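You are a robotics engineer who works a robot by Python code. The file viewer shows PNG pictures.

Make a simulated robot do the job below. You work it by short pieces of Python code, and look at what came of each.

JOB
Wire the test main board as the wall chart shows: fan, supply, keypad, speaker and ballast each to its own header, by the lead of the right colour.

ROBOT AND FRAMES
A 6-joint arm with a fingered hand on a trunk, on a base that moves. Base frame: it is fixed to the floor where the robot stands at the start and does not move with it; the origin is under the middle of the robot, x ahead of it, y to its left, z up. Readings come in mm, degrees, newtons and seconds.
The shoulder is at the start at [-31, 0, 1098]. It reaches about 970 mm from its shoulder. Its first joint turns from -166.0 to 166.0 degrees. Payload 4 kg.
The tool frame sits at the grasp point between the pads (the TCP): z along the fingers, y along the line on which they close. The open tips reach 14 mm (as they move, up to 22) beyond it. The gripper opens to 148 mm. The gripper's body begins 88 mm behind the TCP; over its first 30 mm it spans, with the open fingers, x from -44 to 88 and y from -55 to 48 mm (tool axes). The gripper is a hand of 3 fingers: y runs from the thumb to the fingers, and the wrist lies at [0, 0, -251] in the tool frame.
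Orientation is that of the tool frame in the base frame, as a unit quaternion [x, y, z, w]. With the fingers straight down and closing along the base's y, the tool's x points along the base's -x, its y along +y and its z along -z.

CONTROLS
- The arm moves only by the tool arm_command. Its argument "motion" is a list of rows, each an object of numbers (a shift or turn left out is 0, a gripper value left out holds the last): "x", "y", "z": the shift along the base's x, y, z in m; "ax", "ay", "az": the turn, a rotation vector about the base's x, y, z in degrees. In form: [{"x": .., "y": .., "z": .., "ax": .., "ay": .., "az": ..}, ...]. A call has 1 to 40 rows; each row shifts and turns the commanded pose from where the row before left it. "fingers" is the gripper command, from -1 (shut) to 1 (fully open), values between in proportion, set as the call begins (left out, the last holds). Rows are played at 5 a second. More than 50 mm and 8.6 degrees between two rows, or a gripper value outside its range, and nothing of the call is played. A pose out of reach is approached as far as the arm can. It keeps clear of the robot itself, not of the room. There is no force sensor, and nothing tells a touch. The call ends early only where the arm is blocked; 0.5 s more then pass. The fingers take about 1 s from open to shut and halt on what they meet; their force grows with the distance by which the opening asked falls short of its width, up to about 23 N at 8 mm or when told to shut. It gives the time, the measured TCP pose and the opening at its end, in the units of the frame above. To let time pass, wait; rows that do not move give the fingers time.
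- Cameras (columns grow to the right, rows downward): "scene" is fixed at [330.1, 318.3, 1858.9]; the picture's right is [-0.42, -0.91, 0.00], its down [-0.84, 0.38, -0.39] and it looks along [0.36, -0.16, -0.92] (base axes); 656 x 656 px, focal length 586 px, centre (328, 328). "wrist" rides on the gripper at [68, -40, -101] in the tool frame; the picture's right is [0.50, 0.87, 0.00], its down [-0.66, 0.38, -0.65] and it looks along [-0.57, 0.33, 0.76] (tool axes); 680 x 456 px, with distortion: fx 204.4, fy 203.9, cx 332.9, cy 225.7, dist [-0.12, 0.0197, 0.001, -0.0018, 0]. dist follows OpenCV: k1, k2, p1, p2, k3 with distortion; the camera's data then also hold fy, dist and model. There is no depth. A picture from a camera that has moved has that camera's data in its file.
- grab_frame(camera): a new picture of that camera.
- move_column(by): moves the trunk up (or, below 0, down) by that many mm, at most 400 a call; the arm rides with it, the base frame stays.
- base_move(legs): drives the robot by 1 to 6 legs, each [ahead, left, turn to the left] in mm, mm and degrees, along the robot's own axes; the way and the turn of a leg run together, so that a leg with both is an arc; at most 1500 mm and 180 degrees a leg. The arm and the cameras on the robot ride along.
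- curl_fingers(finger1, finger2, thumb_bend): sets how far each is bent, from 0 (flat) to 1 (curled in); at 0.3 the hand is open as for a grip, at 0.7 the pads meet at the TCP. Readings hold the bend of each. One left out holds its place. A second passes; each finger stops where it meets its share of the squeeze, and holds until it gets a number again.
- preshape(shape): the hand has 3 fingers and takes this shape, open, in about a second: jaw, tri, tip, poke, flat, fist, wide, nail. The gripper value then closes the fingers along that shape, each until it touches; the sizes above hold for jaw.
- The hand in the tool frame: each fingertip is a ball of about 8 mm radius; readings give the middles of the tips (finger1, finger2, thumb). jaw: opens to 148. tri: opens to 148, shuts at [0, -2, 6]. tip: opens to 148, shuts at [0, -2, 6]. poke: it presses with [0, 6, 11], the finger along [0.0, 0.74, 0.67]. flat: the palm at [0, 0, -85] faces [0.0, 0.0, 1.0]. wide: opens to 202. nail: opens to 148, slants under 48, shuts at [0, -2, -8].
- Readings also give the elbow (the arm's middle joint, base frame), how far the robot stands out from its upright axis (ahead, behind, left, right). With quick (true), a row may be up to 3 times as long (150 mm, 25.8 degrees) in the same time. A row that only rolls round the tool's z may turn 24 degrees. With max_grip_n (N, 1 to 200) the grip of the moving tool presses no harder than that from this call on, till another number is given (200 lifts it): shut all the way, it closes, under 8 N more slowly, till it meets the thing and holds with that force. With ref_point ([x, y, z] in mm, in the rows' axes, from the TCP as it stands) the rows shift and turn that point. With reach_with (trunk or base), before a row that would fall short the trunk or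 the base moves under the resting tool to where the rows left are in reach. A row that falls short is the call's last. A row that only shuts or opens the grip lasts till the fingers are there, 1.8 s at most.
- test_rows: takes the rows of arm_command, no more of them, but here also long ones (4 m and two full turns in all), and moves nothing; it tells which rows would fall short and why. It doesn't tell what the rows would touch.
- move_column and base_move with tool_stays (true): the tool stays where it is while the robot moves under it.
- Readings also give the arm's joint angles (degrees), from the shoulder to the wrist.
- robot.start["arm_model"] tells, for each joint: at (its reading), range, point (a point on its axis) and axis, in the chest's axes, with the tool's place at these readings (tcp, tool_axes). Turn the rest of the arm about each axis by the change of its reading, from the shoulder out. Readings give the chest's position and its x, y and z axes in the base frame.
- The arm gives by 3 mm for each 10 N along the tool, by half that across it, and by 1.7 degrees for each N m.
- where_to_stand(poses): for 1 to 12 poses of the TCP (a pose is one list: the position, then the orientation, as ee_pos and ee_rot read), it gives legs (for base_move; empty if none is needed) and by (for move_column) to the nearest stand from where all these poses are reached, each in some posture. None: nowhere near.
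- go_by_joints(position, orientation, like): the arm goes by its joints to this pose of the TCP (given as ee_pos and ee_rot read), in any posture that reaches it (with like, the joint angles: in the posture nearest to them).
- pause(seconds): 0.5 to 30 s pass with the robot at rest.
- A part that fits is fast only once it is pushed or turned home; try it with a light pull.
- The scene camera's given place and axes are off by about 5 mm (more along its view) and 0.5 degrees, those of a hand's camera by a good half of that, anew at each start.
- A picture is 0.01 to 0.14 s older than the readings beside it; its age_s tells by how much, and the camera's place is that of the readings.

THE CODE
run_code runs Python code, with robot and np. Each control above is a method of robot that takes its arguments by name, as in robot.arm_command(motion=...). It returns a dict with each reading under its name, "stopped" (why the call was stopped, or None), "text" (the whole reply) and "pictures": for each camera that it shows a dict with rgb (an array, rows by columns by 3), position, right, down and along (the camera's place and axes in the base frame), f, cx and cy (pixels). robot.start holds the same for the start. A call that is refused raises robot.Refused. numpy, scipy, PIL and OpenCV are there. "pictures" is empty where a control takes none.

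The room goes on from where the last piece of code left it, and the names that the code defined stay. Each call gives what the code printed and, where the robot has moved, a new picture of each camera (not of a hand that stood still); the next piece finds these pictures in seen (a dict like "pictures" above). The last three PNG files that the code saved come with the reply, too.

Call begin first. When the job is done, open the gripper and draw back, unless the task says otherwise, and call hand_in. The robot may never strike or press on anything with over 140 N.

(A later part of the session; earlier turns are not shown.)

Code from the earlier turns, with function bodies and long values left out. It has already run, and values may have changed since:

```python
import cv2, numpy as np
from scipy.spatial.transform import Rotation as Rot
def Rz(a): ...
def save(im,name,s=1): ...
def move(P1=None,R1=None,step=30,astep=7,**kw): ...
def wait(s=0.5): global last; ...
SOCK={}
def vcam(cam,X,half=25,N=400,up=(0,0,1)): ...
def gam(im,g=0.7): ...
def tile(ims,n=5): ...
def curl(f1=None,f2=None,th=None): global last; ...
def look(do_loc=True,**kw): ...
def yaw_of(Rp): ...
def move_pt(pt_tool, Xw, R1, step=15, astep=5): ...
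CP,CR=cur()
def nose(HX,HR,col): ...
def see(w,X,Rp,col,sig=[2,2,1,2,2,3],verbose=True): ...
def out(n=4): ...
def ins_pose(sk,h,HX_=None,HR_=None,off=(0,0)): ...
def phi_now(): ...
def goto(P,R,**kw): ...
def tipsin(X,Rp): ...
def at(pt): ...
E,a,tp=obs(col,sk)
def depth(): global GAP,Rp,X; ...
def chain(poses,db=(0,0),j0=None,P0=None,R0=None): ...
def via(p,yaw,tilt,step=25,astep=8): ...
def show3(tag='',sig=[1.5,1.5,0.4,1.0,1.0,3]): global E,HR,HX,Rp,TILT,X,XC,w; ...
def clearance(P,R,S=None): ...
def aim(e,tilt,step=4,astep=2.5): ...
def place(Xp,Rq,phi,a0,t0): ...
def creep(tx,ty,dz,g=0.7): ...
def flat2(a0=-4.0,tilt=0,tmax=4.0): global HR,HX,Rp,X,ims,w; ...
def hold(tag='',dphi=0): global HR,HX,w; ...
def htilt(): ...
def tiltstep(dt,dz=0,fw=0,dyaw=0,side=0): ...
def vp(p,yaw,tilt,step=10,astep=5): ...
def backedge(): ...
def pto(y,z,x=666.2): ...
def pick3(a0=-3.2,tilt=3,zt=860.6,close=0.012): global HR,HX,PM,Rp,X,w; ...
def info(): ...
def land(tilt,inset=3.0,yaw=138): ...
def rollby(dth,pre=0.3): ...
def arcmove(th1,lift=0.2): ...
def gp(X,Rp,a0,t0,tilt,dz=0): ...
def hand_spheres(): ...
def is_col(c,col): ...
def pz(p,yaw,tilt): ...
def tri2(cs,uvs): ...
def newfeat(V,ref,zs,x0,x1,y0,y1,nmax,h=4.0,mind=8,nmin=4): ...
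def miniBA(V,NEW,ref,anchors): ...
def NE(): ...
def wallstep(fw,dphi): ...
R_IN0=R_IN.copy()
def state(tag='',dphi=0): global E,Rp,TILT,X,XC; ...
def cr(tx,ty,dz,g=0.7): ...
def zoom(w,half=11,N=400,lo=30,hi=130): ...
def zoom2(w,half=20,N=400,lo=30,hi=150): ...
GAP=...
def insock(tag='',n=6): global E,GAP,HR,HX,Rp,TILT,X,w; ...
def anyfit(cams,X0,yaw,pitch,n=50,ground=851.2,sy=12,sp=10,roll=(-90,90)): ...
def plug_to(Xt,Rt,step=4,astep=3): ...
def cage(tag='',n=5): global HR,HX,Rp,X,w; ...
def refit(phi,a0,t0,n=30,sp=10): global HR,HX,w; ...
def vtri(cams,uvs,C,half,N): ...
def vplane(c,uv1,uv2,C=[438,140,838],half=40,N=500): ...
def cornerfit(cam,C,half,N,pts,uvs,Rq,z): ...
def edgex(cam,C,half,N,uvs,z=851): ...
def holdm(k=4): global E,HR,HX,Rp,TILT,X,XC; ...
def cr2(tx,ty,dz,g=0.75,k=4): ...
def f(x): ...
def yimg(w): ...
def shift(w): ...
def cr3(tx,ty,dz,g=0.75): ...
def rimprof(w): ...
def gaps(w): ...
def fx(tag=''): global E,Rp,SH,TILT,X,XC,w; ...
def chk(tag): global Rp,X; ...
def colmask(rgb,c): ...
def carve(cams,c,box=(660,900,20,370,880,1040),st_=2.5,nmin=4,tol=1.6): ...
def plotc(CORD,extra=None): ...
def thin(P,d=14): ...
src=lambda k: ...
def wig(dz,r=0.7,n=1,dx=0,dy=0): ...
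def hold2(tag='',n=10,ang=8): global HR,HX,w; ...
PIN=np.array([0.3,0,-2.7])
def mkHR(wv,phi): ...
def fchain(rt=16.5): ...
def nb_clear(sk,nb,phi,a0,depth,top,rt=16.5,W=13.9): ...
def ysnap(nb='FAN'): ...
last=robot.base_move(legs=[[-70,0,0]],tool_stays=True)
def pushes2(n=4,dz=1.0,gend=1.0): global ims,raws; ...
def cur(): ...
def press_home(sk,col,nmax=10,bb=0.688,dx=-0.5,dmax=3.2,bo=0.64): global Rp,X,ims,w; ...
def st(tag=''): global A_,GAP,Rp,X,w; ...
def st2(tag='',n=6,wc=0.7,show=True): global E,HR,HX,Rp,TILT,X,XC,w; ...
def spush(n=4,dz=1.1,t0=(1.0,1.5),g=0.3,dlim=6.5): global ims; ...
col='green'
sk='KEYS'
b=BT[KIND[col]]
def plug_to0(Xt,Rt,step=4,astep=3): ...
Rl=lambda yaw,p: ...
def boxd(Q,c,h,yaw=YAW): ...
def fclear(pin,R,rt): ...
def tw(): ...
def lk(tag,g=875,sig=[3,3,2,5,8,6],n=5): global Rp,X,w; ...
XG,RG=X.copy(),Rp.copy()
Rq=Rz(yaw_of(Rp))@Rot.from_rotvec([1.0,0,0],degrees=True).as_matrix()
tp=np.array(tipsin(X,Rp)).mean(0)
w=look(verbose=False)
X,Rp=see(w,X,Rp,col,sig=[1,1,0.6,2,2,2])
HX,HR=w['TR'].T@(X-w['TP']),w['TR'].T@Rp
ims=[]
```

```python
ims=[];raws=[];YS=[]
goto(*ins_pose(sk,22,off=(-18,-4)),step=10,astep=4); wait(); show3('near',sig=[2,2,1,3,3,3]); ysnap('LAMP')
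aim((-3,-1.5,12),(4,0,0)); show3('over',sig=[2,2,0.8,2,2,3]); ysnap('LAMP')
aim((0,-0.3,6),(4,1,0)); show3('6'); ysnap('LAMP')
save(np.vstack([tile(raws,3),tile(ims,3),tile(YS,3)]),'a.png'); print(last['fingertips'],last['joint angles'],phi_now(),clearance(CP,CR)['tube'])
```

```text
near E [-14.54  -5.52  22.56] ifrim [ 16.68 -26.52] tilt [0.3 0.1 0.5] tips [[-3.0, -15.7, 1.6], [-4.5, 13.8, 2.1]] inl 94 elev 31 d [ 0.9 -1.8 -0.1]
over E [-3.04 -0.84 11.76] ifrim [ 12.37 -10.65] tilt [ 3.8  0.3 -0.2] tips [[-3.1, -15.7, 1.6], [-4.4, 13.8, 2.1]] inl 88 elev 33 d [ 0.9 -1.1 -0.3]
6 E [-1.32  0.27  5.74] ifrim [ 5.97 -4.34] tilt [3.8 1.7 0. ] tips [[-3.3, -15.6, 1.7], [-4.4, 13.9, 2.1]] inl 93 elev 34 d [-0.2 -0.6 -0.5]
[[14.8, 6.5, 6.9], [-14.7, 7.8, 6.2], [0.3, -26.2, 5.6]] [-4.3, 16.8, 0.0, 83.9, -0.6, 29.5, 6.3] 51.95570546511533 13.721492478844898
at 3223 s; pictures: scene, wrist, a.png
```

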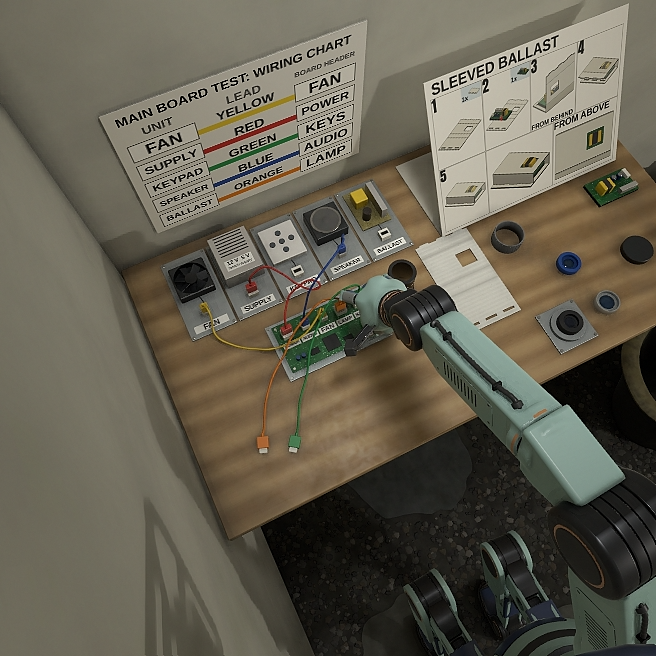

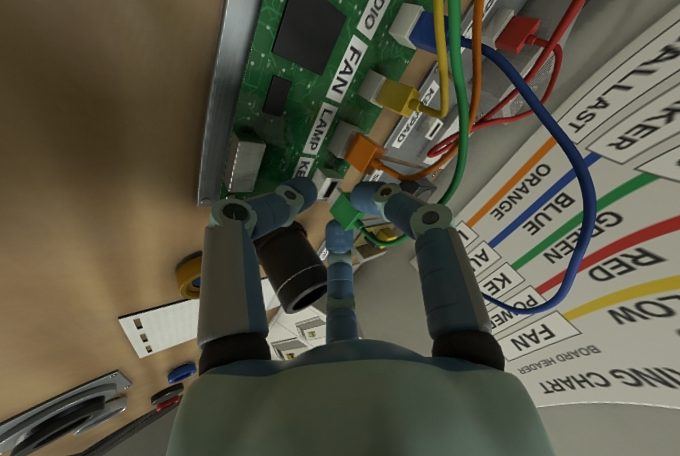

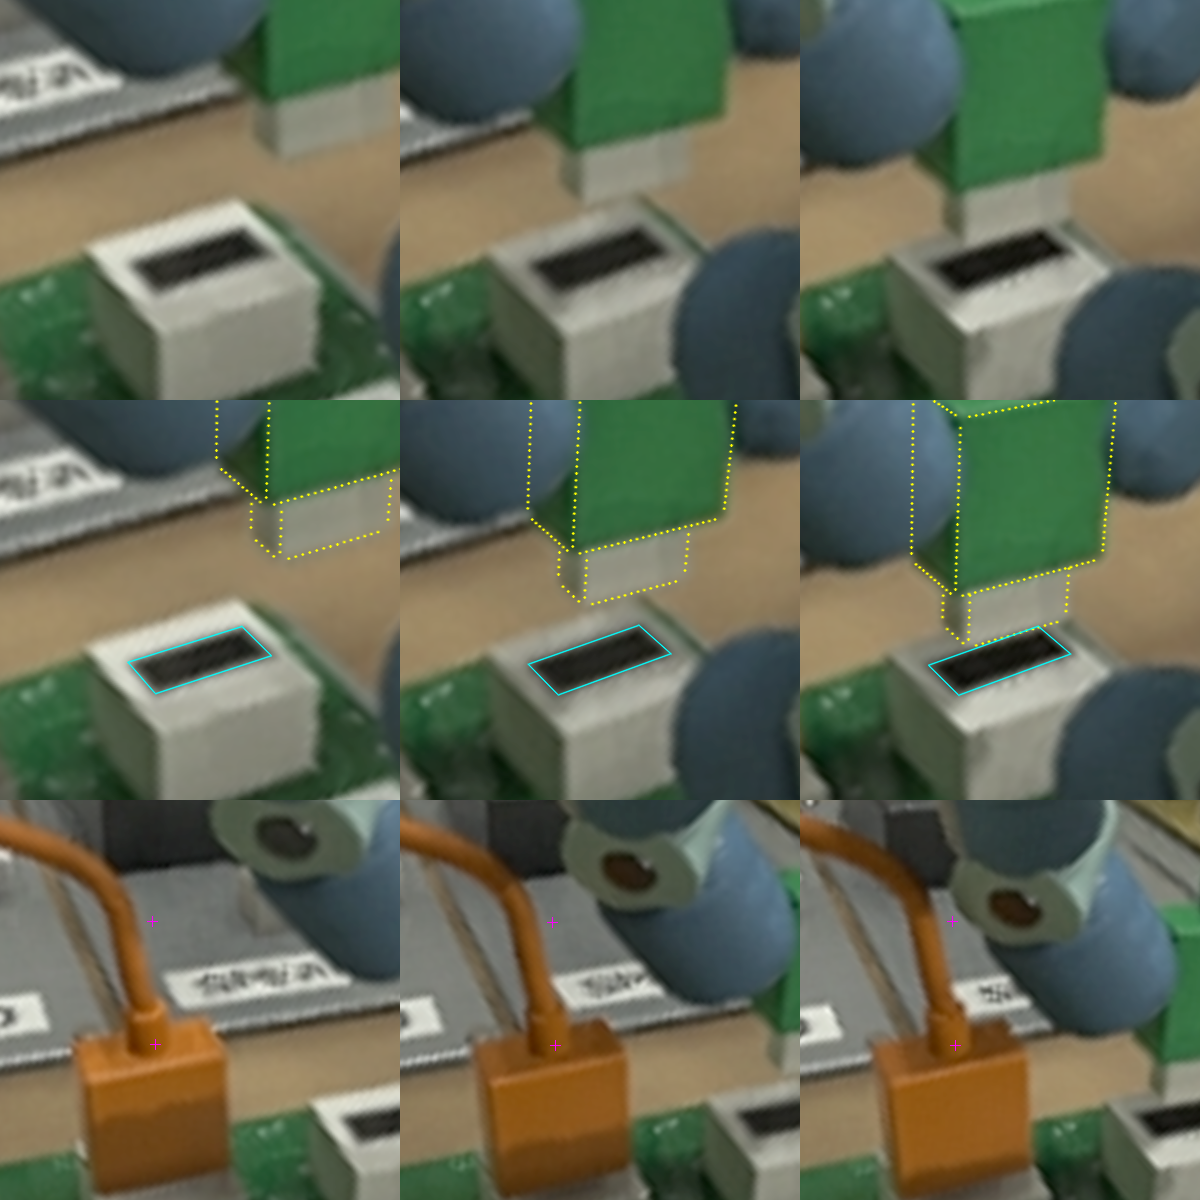

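```python
ims=[];raws=[];YS=[];ZS=[]
aim((0.9,-0.7,3.0),(4,2,0)); show3('3'); ysnap('LAMP'); ZS.append(zoom(w,11,400,30,170)[:400])
for i in range(3):
    creep(1.0,-0.7,-1.0,g=0.6); ysnap('LAMP'); ZS.append(zoom(w,11,400,30,170)[:400])
    if E[2]<0.4: break
n=len(ims); save(np.vstack([tile(ZS,n),tile(ims,n),tile(YS,n)]),'a.png'); print(last['fingertips'])
```

```text
3 E [ 1.68 -1.09  2.28] ifrim [ 4.52 -2.9 ] tilt [3.9 2.3 0. ] tips [[-3.2, -15.6, 1.6], [-4.4, 13.9, 2.1]] inl 98 elev 34 d [ 0.8 -0.9 -1.2]
creep E [ 0.82 -0.55  1.37] ifrim [ 2.52 -1.63] tilt [ 4.2  2.  -0. ] tips [[-3.1, -15.6, 1.6], [-4.5, 13.9, 2.1]] inl 92 elev 34 d [ 0.2 -0.7 -1.2]
creep E [ 0.86 -0.57  1.33] ifrim [ 2.53 -1.62] tilt [4.1 2.  0.1] tips [[-3.2, -15.6, 1.6], [-4.4, 13.9, 2.1]] inl 94 elev 34 d [ 0.1 -0.6 -0.2]
creep E [ 0.84 -1.52  0.6 ] ifrim [ 1.6  -1.99] tilt [4.6 2.7 0.1] tips [[-2.9, -15.6, 1.5], [-4.4, 13.9, 2.0]] inl 85 elev 34 d [ 0.4 -1.7 -0. ]
[[14.8, 6.5, 6.9], [-14.7, 7.8, 6.2], [0.3, -26.2, 5.6]]
at 3227 s; pictures: scene, wrist, a.png
```

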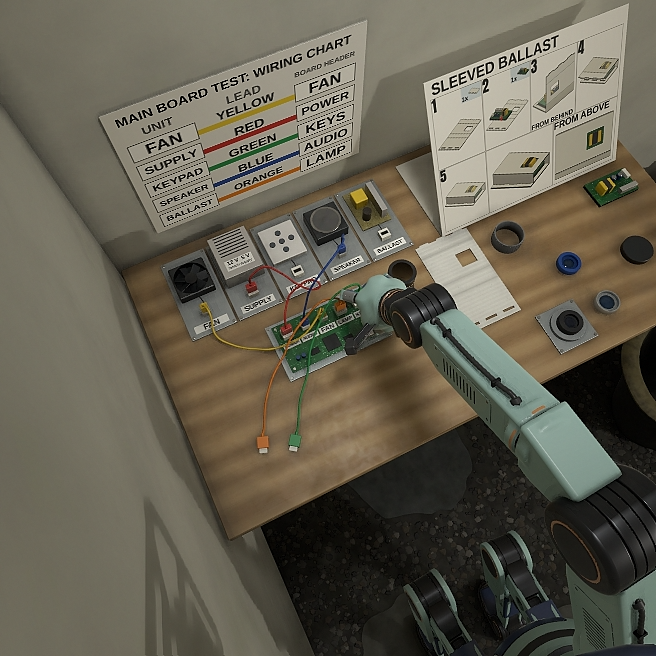

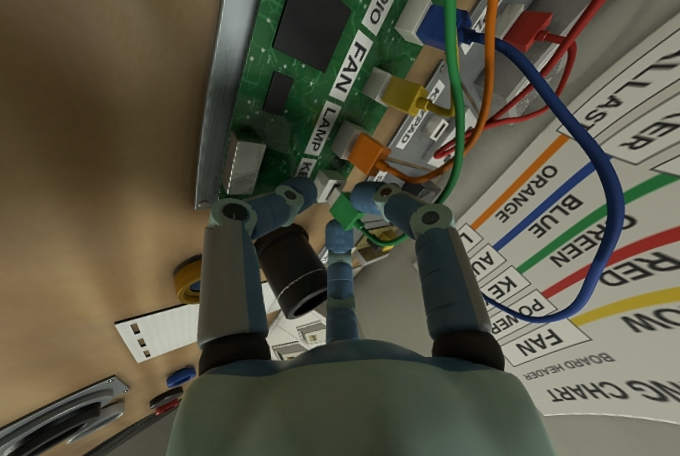

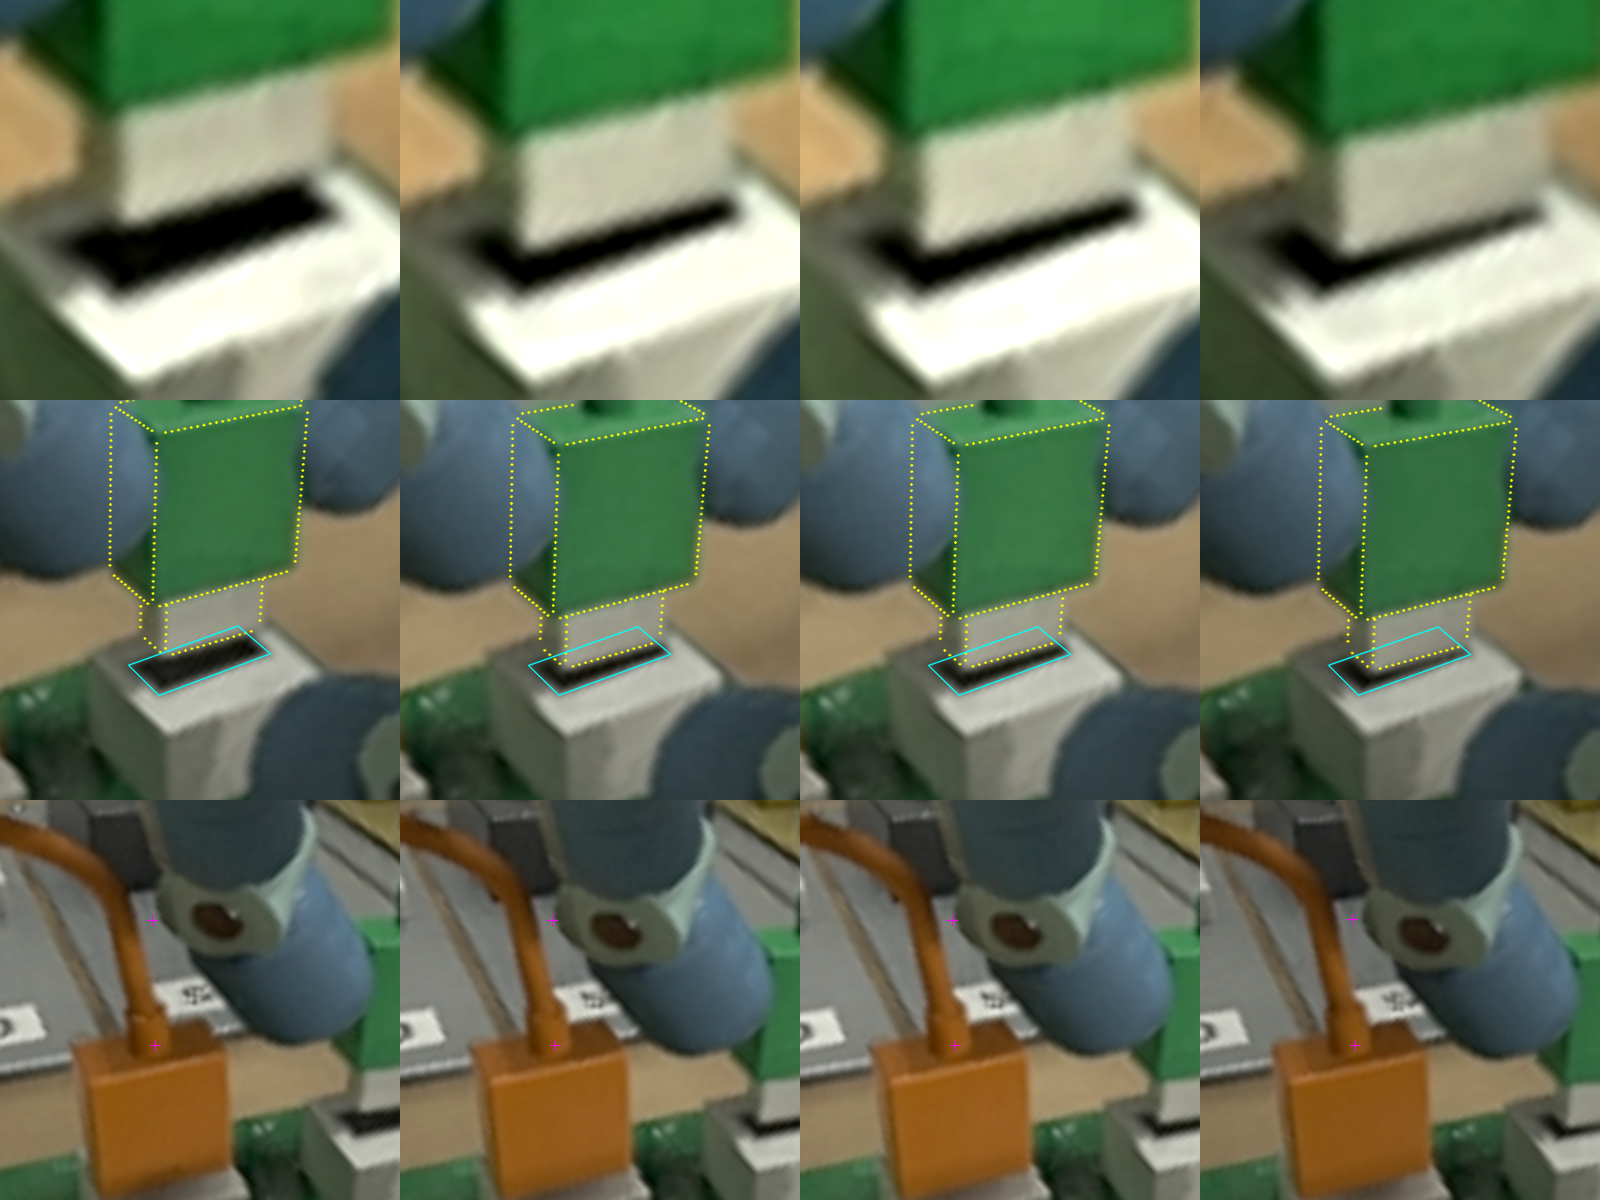

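```python
ims=[];raws=[];YS=[];ZS=[]
def cr(tx,ty,dz,g=0.6,nb='LAMP'):
    creep(tx,ty,dz,g=g); ysnap(nb); ZS.append(zoom(w,11,400,30,170)[:400])
cr(0.9,-0.5,-0.5)
for i in range(3):
    cr(0.9,-0.5,-0.9,g=0.5)
    if E[2]<-1.5 or np.abs(TILT-[4,2,0]).max()>2.5: break
n=len(ims); save(np.vstack([tile(ZS,n),tile(ims,n),tile(YS,n)]),'a.png'); print(last['fingertips'])
```

```text
creep E [ 0.86 -0.97  0.21] ifrim [ 1.11 -1.14] tilt [4.1 3.2 0.1] tips [[-2.8, -15.6, 1.5], [-4.1, 13.9, 2.0]] inl 83 elev 34 d [ 0.6 -1.5 -0.1]
creep E [ 0.23 -0.72  0.05] ifrim [ 0.29 -0.75] tilt [3.3 2.2 0.5] tips [[-3.7, -15.3, 0.1], [-3.6, 14.0, 2.2]] inl 82 elev 34 d [-0.6 -1.4  0.3]
creep E [ 0.76 -0.47 -0.27] ifrim [ 0.42 -0.26] tilt [3.4 2.8 0.6] tips [[-3.6, -15.4, 0.0], [-3.4, 13.9, 2.2]] inl 80 elev 34 d [-0.2 -1.2  0.7]
creep E [ 0.45 -0.32 -0.43] ifrim [-0.1   0.03] tilt [3.  2.8 0.9] tips [[-3.3, -15.4, 0.5], [-3.6, 13.8, 1.2]] inl 84 elev 34 d [-0.7 -1.1  1. ]
[[14.9, 7.9, 6.7], [-14.3, 9.1, 6.4], [0.3, -26.2, 5.6]]
at 3231 s; pictures: scene, wrist, a.png
```

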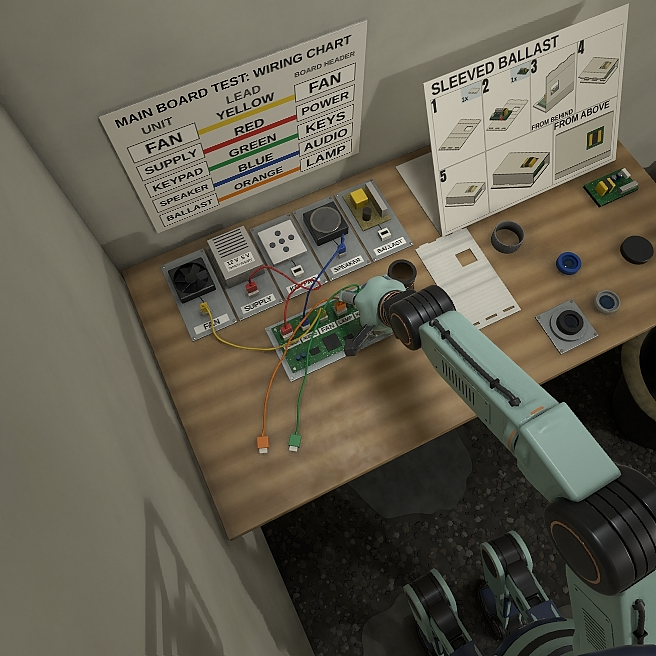

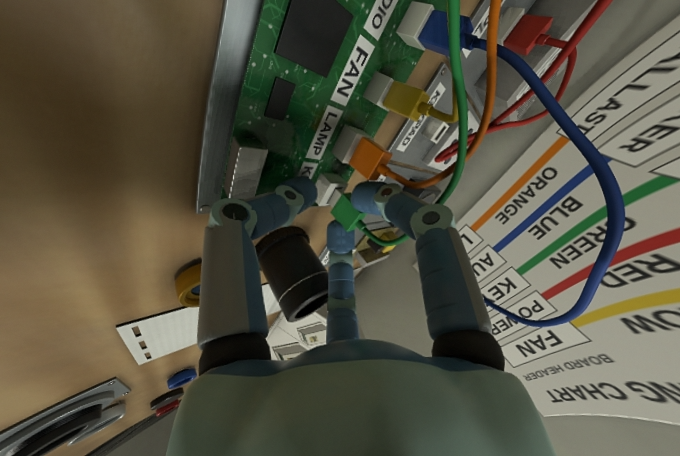

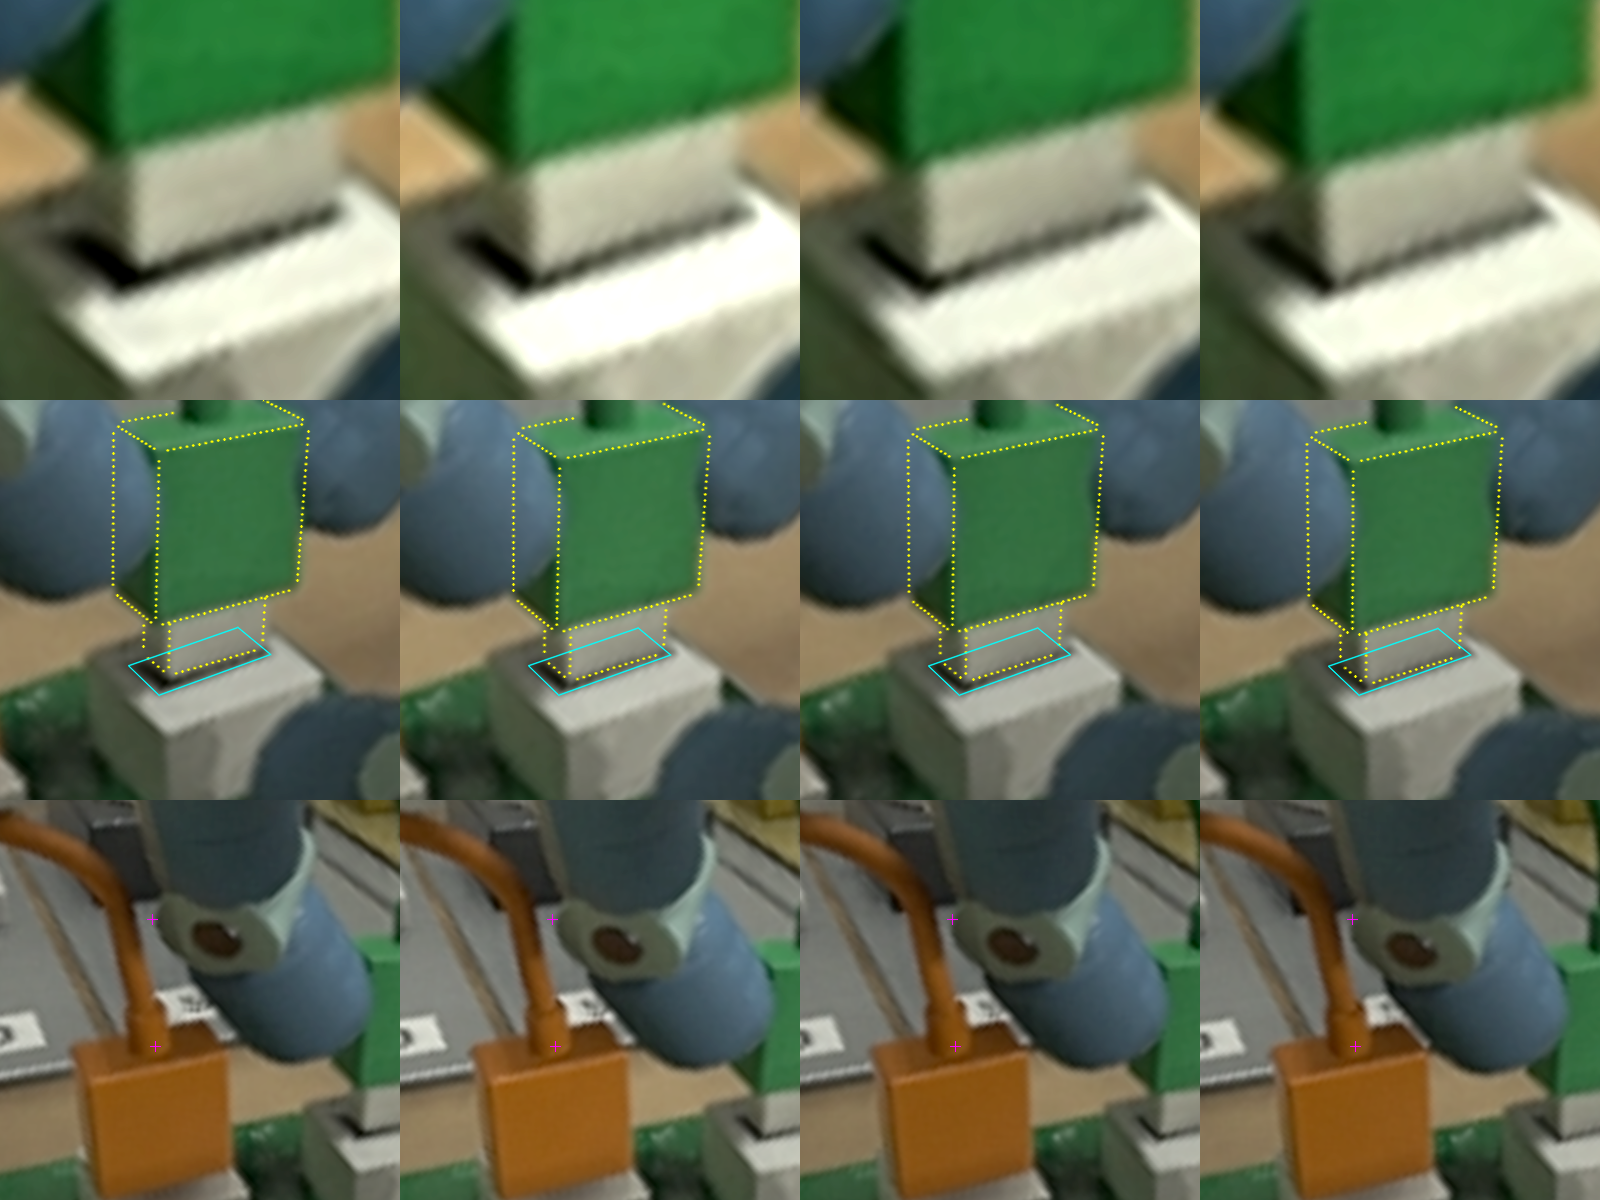

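```python
ims=[];raws=[];YS=[];ZS=[]
for i in range(3):
    cr(0.2,0.0,-0.8,g=0.5); depth(); print('      ',last['fingertips'])
    if GAP<5.0 or np.abs(TILT-[2,2,0]).max()>4 or np.array(tipsin(X,Rp))[:,0].mean()>-1.5: break
n=len(ims); save(np.vstack([tile(ZS,n),tile(ims,n),tile(YS,n)]),'a.png')
```

```text
creep E [ 0.92 -0.1  -1.07] ifrim [-0.43  0.77] tilt [3.  3.9 0.8] tips [[-3.2, -15.5, 0.5], [-3.5, 13.7, 1.2]] inl 80 elev 34 d [ 0.4 -0.9  1.1]
   gap 6.73 tilt [2.6 5.  0.7] tips [[-3.1, -15.2, 0.3], [-3.3, 14.0, 0.9]] inl 81
       [[14.9, 7.9, 6.7], [-14.3, 9.1, 6.4], [0.3, -26.2, 5.6]]
creep E [ 0.29  0.13 -1.24] ifrim [-1.29  1.13] tilt [4.1 3.5 0.5] tips [[-2.0, -14.7, 0.4], [-3.4, 13.9, 1.3]] inl 78 elev 34 d [-0.2 -1.3  1.3]
   gap 6.35 tilt [3.8 3.8 0.3] tips [[-2.1, -14.7, 0.5], [-3.4, 13.9, 1.3]] inl 79
       [[14.3, 7.9, 7.4], [-14.3, 9.1, 6.4], [0.3, -26.2, 5.6]]
creep E [ 0.46  0.04 -1.32] ifrim [-1.22  1.1 ] tilt [4.3 3.4 0.4] tips [[-2.0, -14.8, 0.5], [-3.5, 13.8, 1.4]] inl 75 elev 34 d [-0.2 -1.2  2.1]
   gap 6.37 tilt [4.  3.7 0.2] tips [[-2.0, -14.7, 0.4], [-3.4, 13.9, 1.2]] inl 78
       [[14.3, 7.9, 7.4], [-14.3, 9.1, 6.4], [0.3, -26.2, 5.6]]
at 3234 s; pictures: scene, wrist, a.png
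```

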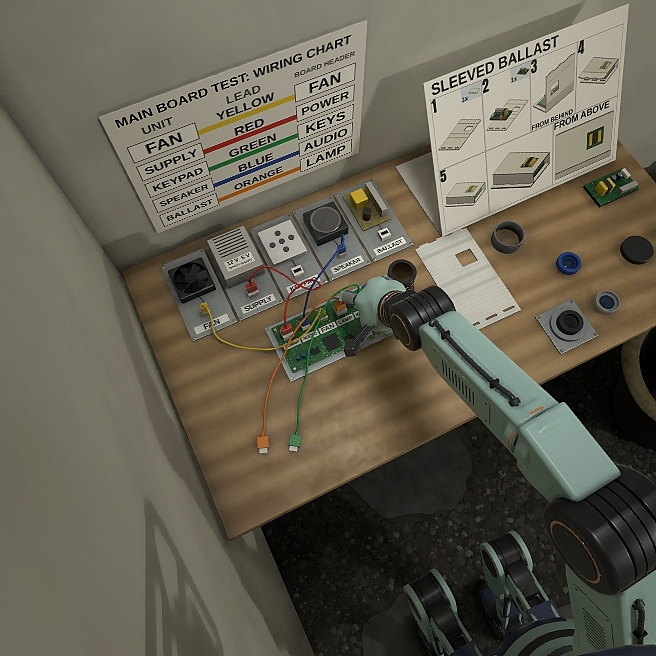

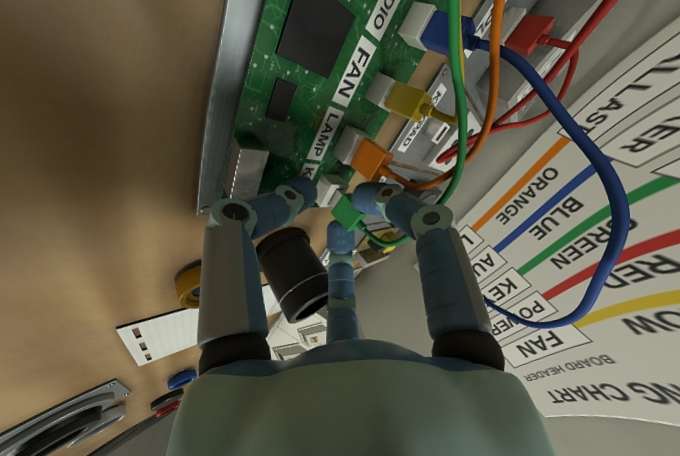

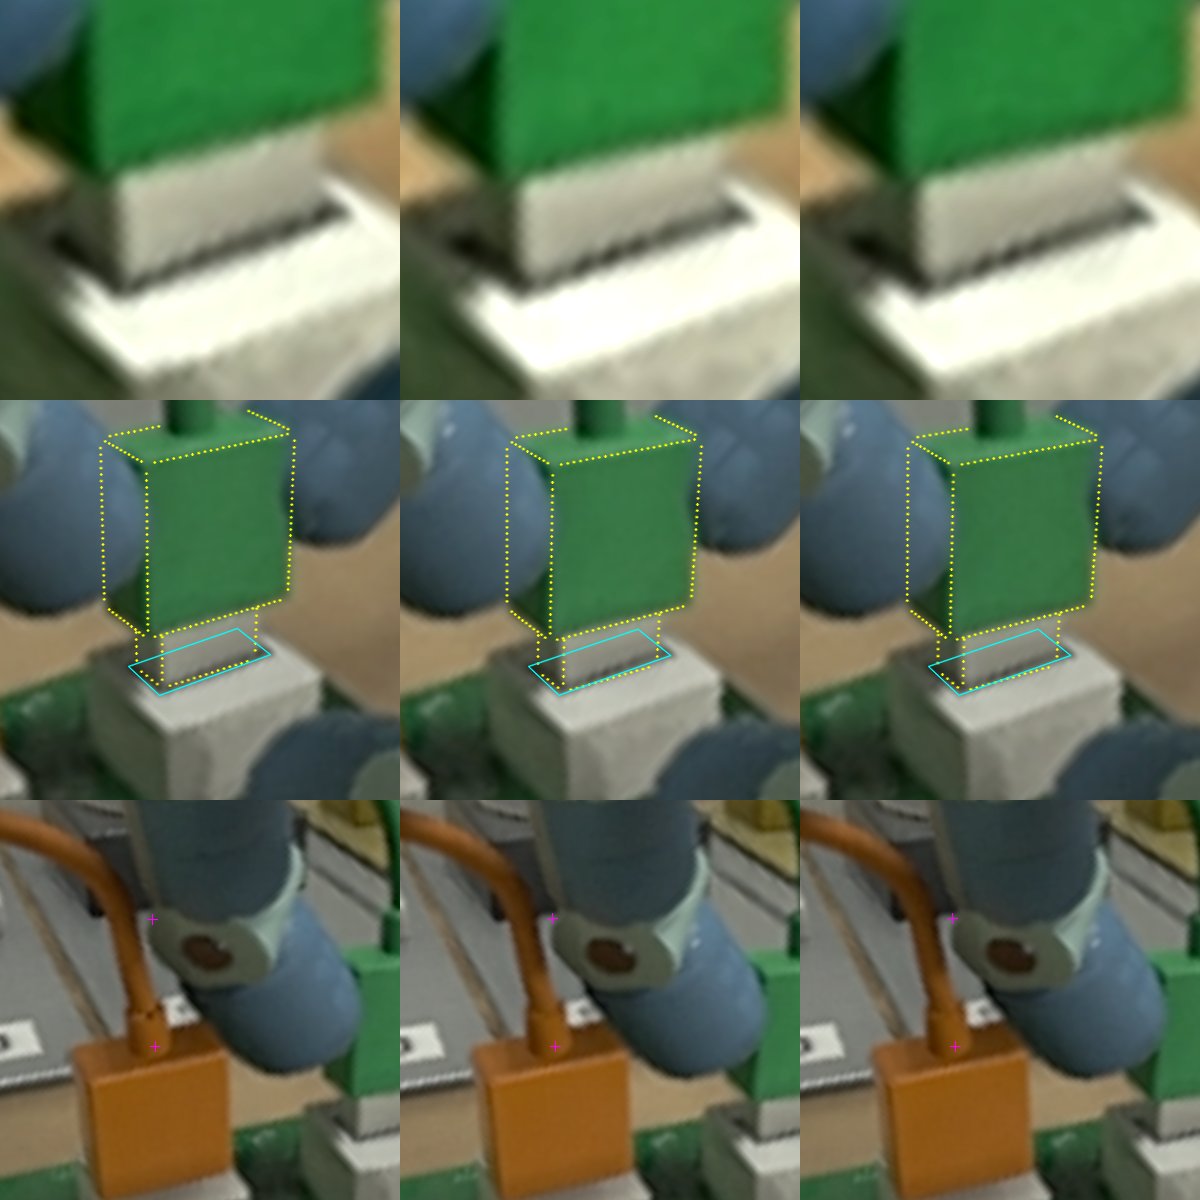

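```python
ims=[];raws=[];YS=[];ZS=[]
def turn(rv,d=(0,0,0)):
    pt=nose(HX,HR,col); move_pt(pt,CP+CR@pt+np.array(d,float),Rot.from_rotvec(rv,degrees=True).as_matrix()@CR,step=2,astep=1.2); wait(); show3('turn'); depth(); ysnap('LAMP'); ZS.append(zoom(w,11,400,30,170)[:400]); print('      ',last['fingertips'])
turn([-1.5,-1.5,0],(0,0.2,0.3))
turn([-1.3,-1.0,0],(0,0.2,-0.3))
n=len(ims); save(np.vstack([tile(ZS,n),tile(ims,n),tile(YS,n)]),'a.png')
```

```text
turn E [ 0.63  0.04 -1.56] ifrim [-1.53  1.42] tilt [2.6 1.8 0.6] tips [[-2.1, -15.0, 0.6], [-3.6, 13.6, 1.5]] inl 78 elev 31 d [-0.1 -1.2  1.7]
   gap 6.25 tilt [2.2 2.2 0.6] tips [[-2.1, -14.8, 0.3], [-3.4, 13.8, 1.3]] inl 79
       [[14.3, 7.9, 7.4], [-14.3, 9.1, 6.4], [0.3, -26.2, 5.6]]
turn E [ 0.73 -0.01 -1.65] ifrim [-1.68  1.56] tilt [0.7 1.5 0.7] tips [[-2.3, -15.1, 0.6], [-3.4, 13.5, 1.6]] inl 73 elev 30 d [ 0.2 -1.2  1.9]
   gap 6.13 tilt [0.4 2.4 0.7] tips [[-2.3, -14.9, 0.4], [-3.3, 13.7, 1.4]] inl 79
       [[14.3, 7.9, 7.4], [-14.3, 9.1, 6.4], [0.3, -26.2, 5.6]]
at 3236 s; pictures: scene, wrist, a.png
```

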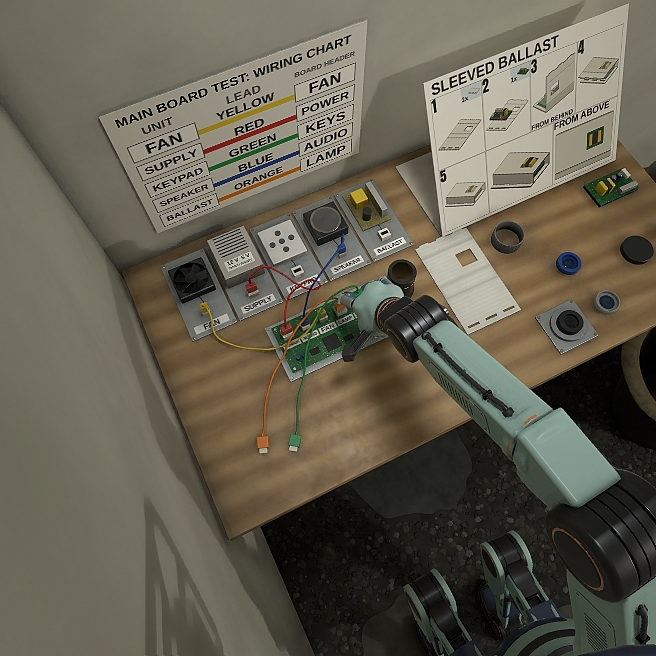

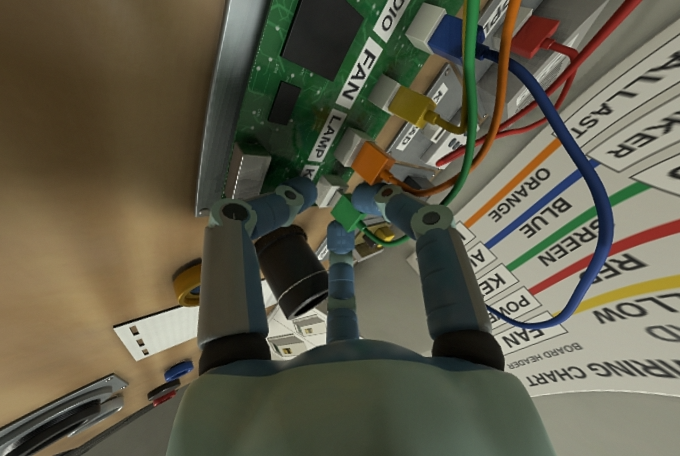

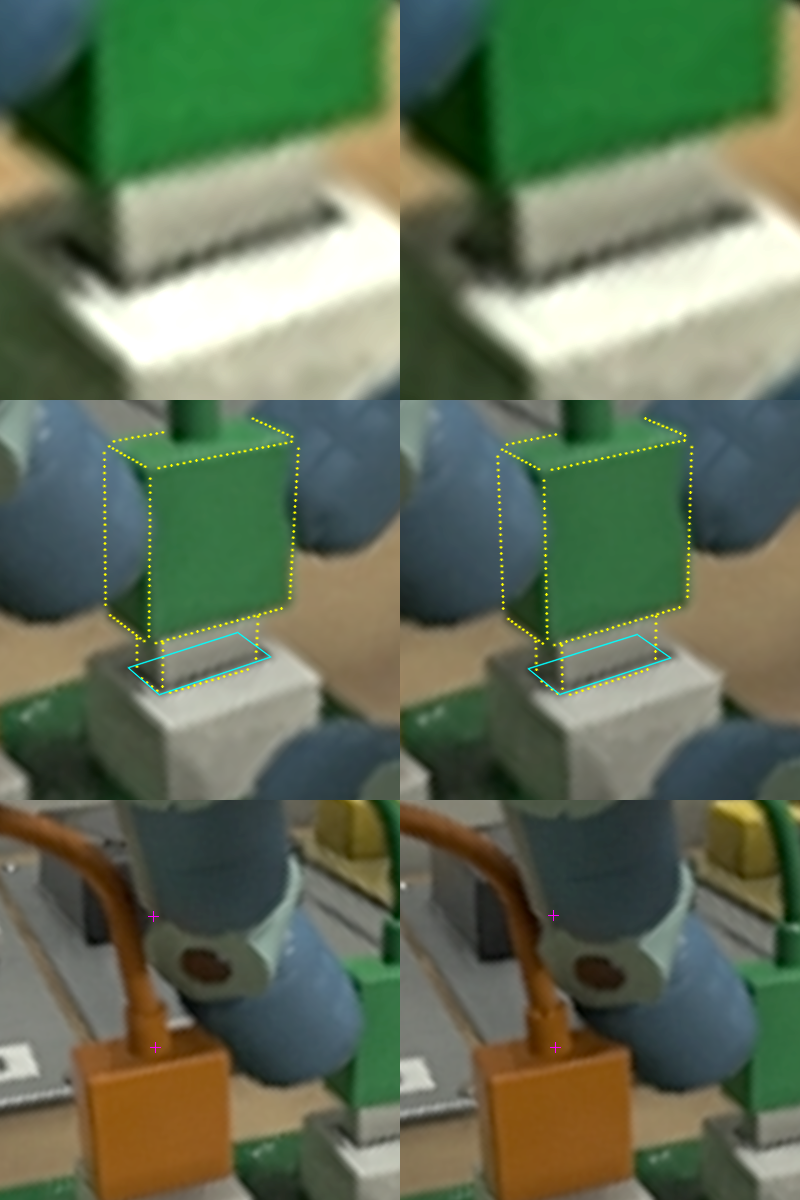

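```python
print(tw(), nb_clear('KEYS','LAMP',phi_now(),-2.8,1.6,914,W=18.9), phi_now())
S=fchain(16.7); Q=np.c_[S[:,:3]@w['TR'].T+w['TP'],S[:,3]]; print(boxd(Q,SOCK['LAMP']+[0,0.4,10],[4.8,9.45,10]).round(1)[:9])
for p_ in ([0,-26.2,5.6],[0,-35,0],[0,-43,-7],[0,-47,-40]): print(p_,at(np.array(p_)).round(1))
v=vcam(w['cam'],(700,78,872),38,700); v2=vcam(w['cam'],SOCK['LAMP']+[0,-10,22],16,700)
save(np.hstack([gam(v['rgb'],0.6),gam(v2['rgb'],0.6)]),'a.png')
```

```text
[[732.3, 93.0, 894.4], [732.7, 64.3, 895.1], [704.6, 79.4, 874.1]] (-4.8, -0.0) 49.88382103627254
[3.8 2.  0.8 0.2 0.4 1.4 2.9 4.8 6.8]
[0, -26.2, 5.6] [704.6  79.1 874.1]
[0, -35, 0] [694.2  79.  873. ]
[0, -43, -7] [683.6  79.  873.5]
[0, -47, -40] [659.9  78.2 896.8]
at 3236 s; pictures: a.png
```

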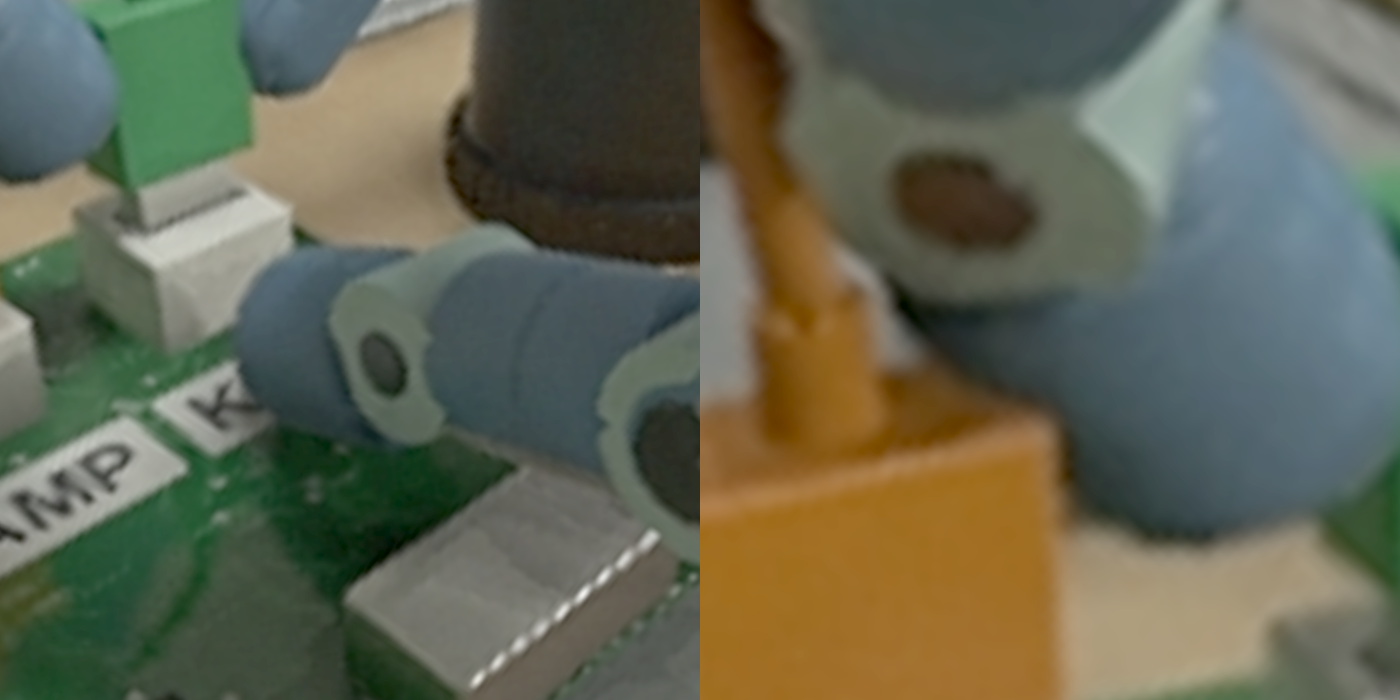

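```python
ims=[];raws=[];YS=[];ZS=[]
def snapz(tag): show3(tag); depth(); ysnap('LAMP'); ZS.append(zoom(w,11,400,30,170)[:400]); print('      ',last['fingertips'])
move(CP+[0,0,1.0]); wait(); snapz('unload')
curl(th=0.635); wait(); snapz('thumb')
n=len(ims); save(np.vstack([tile(ZS,n),tile(ims,n),tile(YS,n)]),'a.png')
```

```text
unload E [ 0.56 -0.03 -1.69] ifrim [-1.9   1.56] tilt [1.  1.4 0.8] tips [[-2.4, -15.0, 0.7], [-3.6, 13.6, 1.7]] inl 76 elev 30 d [-0.2 -1.4  1. ]
   gap 6.14 tilt [0.8 1.7 0.9] tips [[-2.3, -14.8, 0.4], [-3.5, 13.8, 1.5]] inl 77
       [[14.3, 7.9, 7.4], [-14.3, 9.1, 6.4], [0.3, -26.2, 5.6]]
thumb E [ 0.37 -0.53 -2.87] ifrim [-3.72  2.14] tilt [2.4 1.  0.4] tips [[-2.6, -17.0, 2.8], [-3.7, 12.3, 4.0]] inl 54 elev 30 d [-0.1 -1.5  1.3]
   gap 5.67 tilt [ 1.4 -4.   0.4] tips [[-2.3, -15.9, 0.8], [-2.9, 13.4, 2.1]] inl 77
       [[15.3, 5.6, 6.5], [-14.0, 5.9, 5.9], [-0.3, -21.4, 5.9]]
at 3238 s; pictures: scene, wrist, a.png
```

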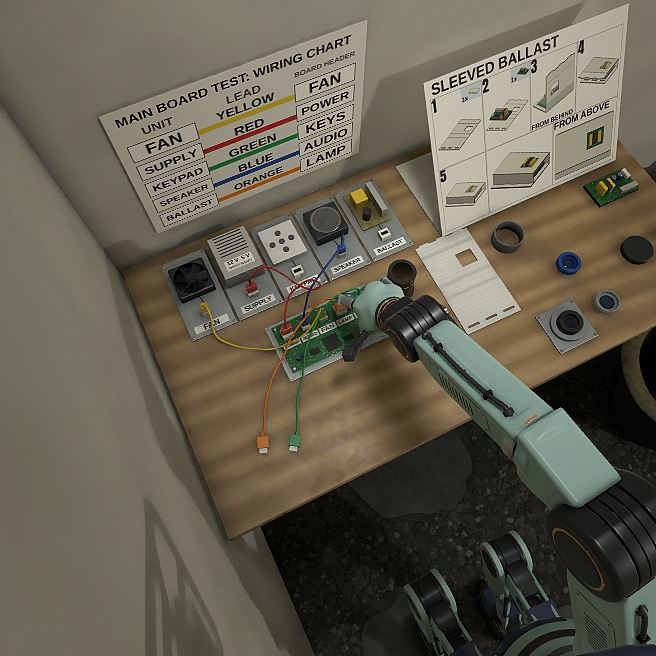

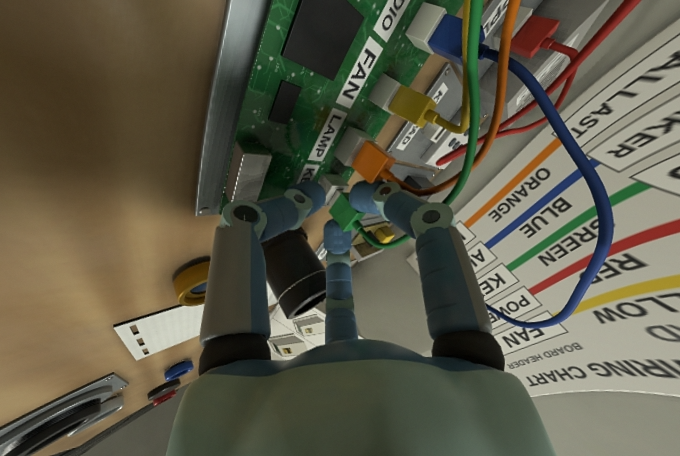

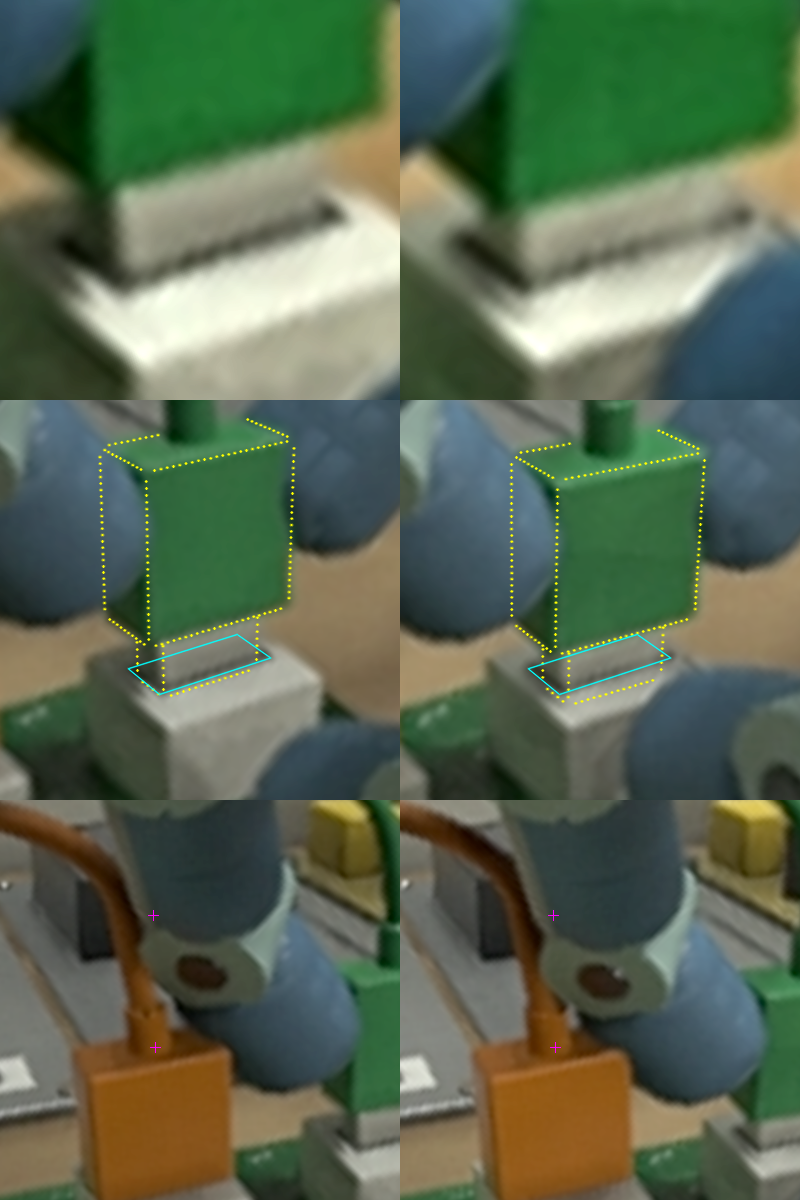

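```python
ims=[];YS=[]
def gp(n=3,dz=0.8,t0=(1.5,0.5),g=0.25,gend=4.8,nb='LAMP',amax=-0.5):
    global HX,HR
    for i in range(n):
        move(CP+[np.clip(-g*(A_[1]-t0[1]),-1,1),np.clip(g*(A_[0]-t0[0]),-0.7,0.7),-dz]); wait(); st('push'); ysnap(nb); print('      ',last['fingertips'])
        HX,HR=w['TR'].T@(X-w['TP']),w['TR'].T@Rp
        if GAP<gend or np.abs(A_[:2]).max()>7 or np.array(tipsin(X,Rp))[:,0].mean()>amax: break
    k=len(ims); save(np.vstack([tile(ims,k),tile(YS,k)]),'a.png')
A_=np.array([1.4,-4.0,0.4]); gp(3,dz=0.6)
```

```text
push gap 5.79 tilt [ 1.7 -2.8 -0.1] inl 74 tips@sock [[-1.5, 15.2, 18.0], [-2.6, -14.1, 17.8]] in plug [[-1.8, -15.7, 0.7], [-2.5, 13.6, 1.7]] d [-0.5 -1.8  1.6]
       [[15.3, 5.6, 6.5], [-14.0, 5.9, 5.9], [-0.3, -21.4, 5.9]]
off by [ 0.1 -2.7  3.3 -0.1 -0.   0.1]
push gap 5.76 tilt [ 0.9 -2.5 -0. ] inl 75 tips@sock [[-1.3, 15.6, 17.9], [-2.5, -13.7, 17.7]] in plug [[-2.0, -15.8, 0.7], [-2.3, 13.5, 1.7]] d [-1.2 -1.4  2.1]
       [[15.3, 5.6, 6.5], [-14.0, 5.9, 5.9], [-0.3, -21.4, 5.9]]
off by [-0.7 -1.5  3.9 -0.   0.   0. ]
push gap 5.59 tilt [ 2.  -0.1 -0.1] inl 78 tips@sock [[-0.5, 15.0, 17.4], [-1.6, -14.2, 17.2]] in plug [[-1.3, -15.6, 0.6], [-2.1, 13.7, 1.7]] d [-1.1 -1.9  2.2]
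       [[15.3, 5.6, 6.5], [-14.0, 5.9, 5.9], [-0.3, -21.4, 5.9]]
at 3241 s; pictures: scene, wrist, a.png
```

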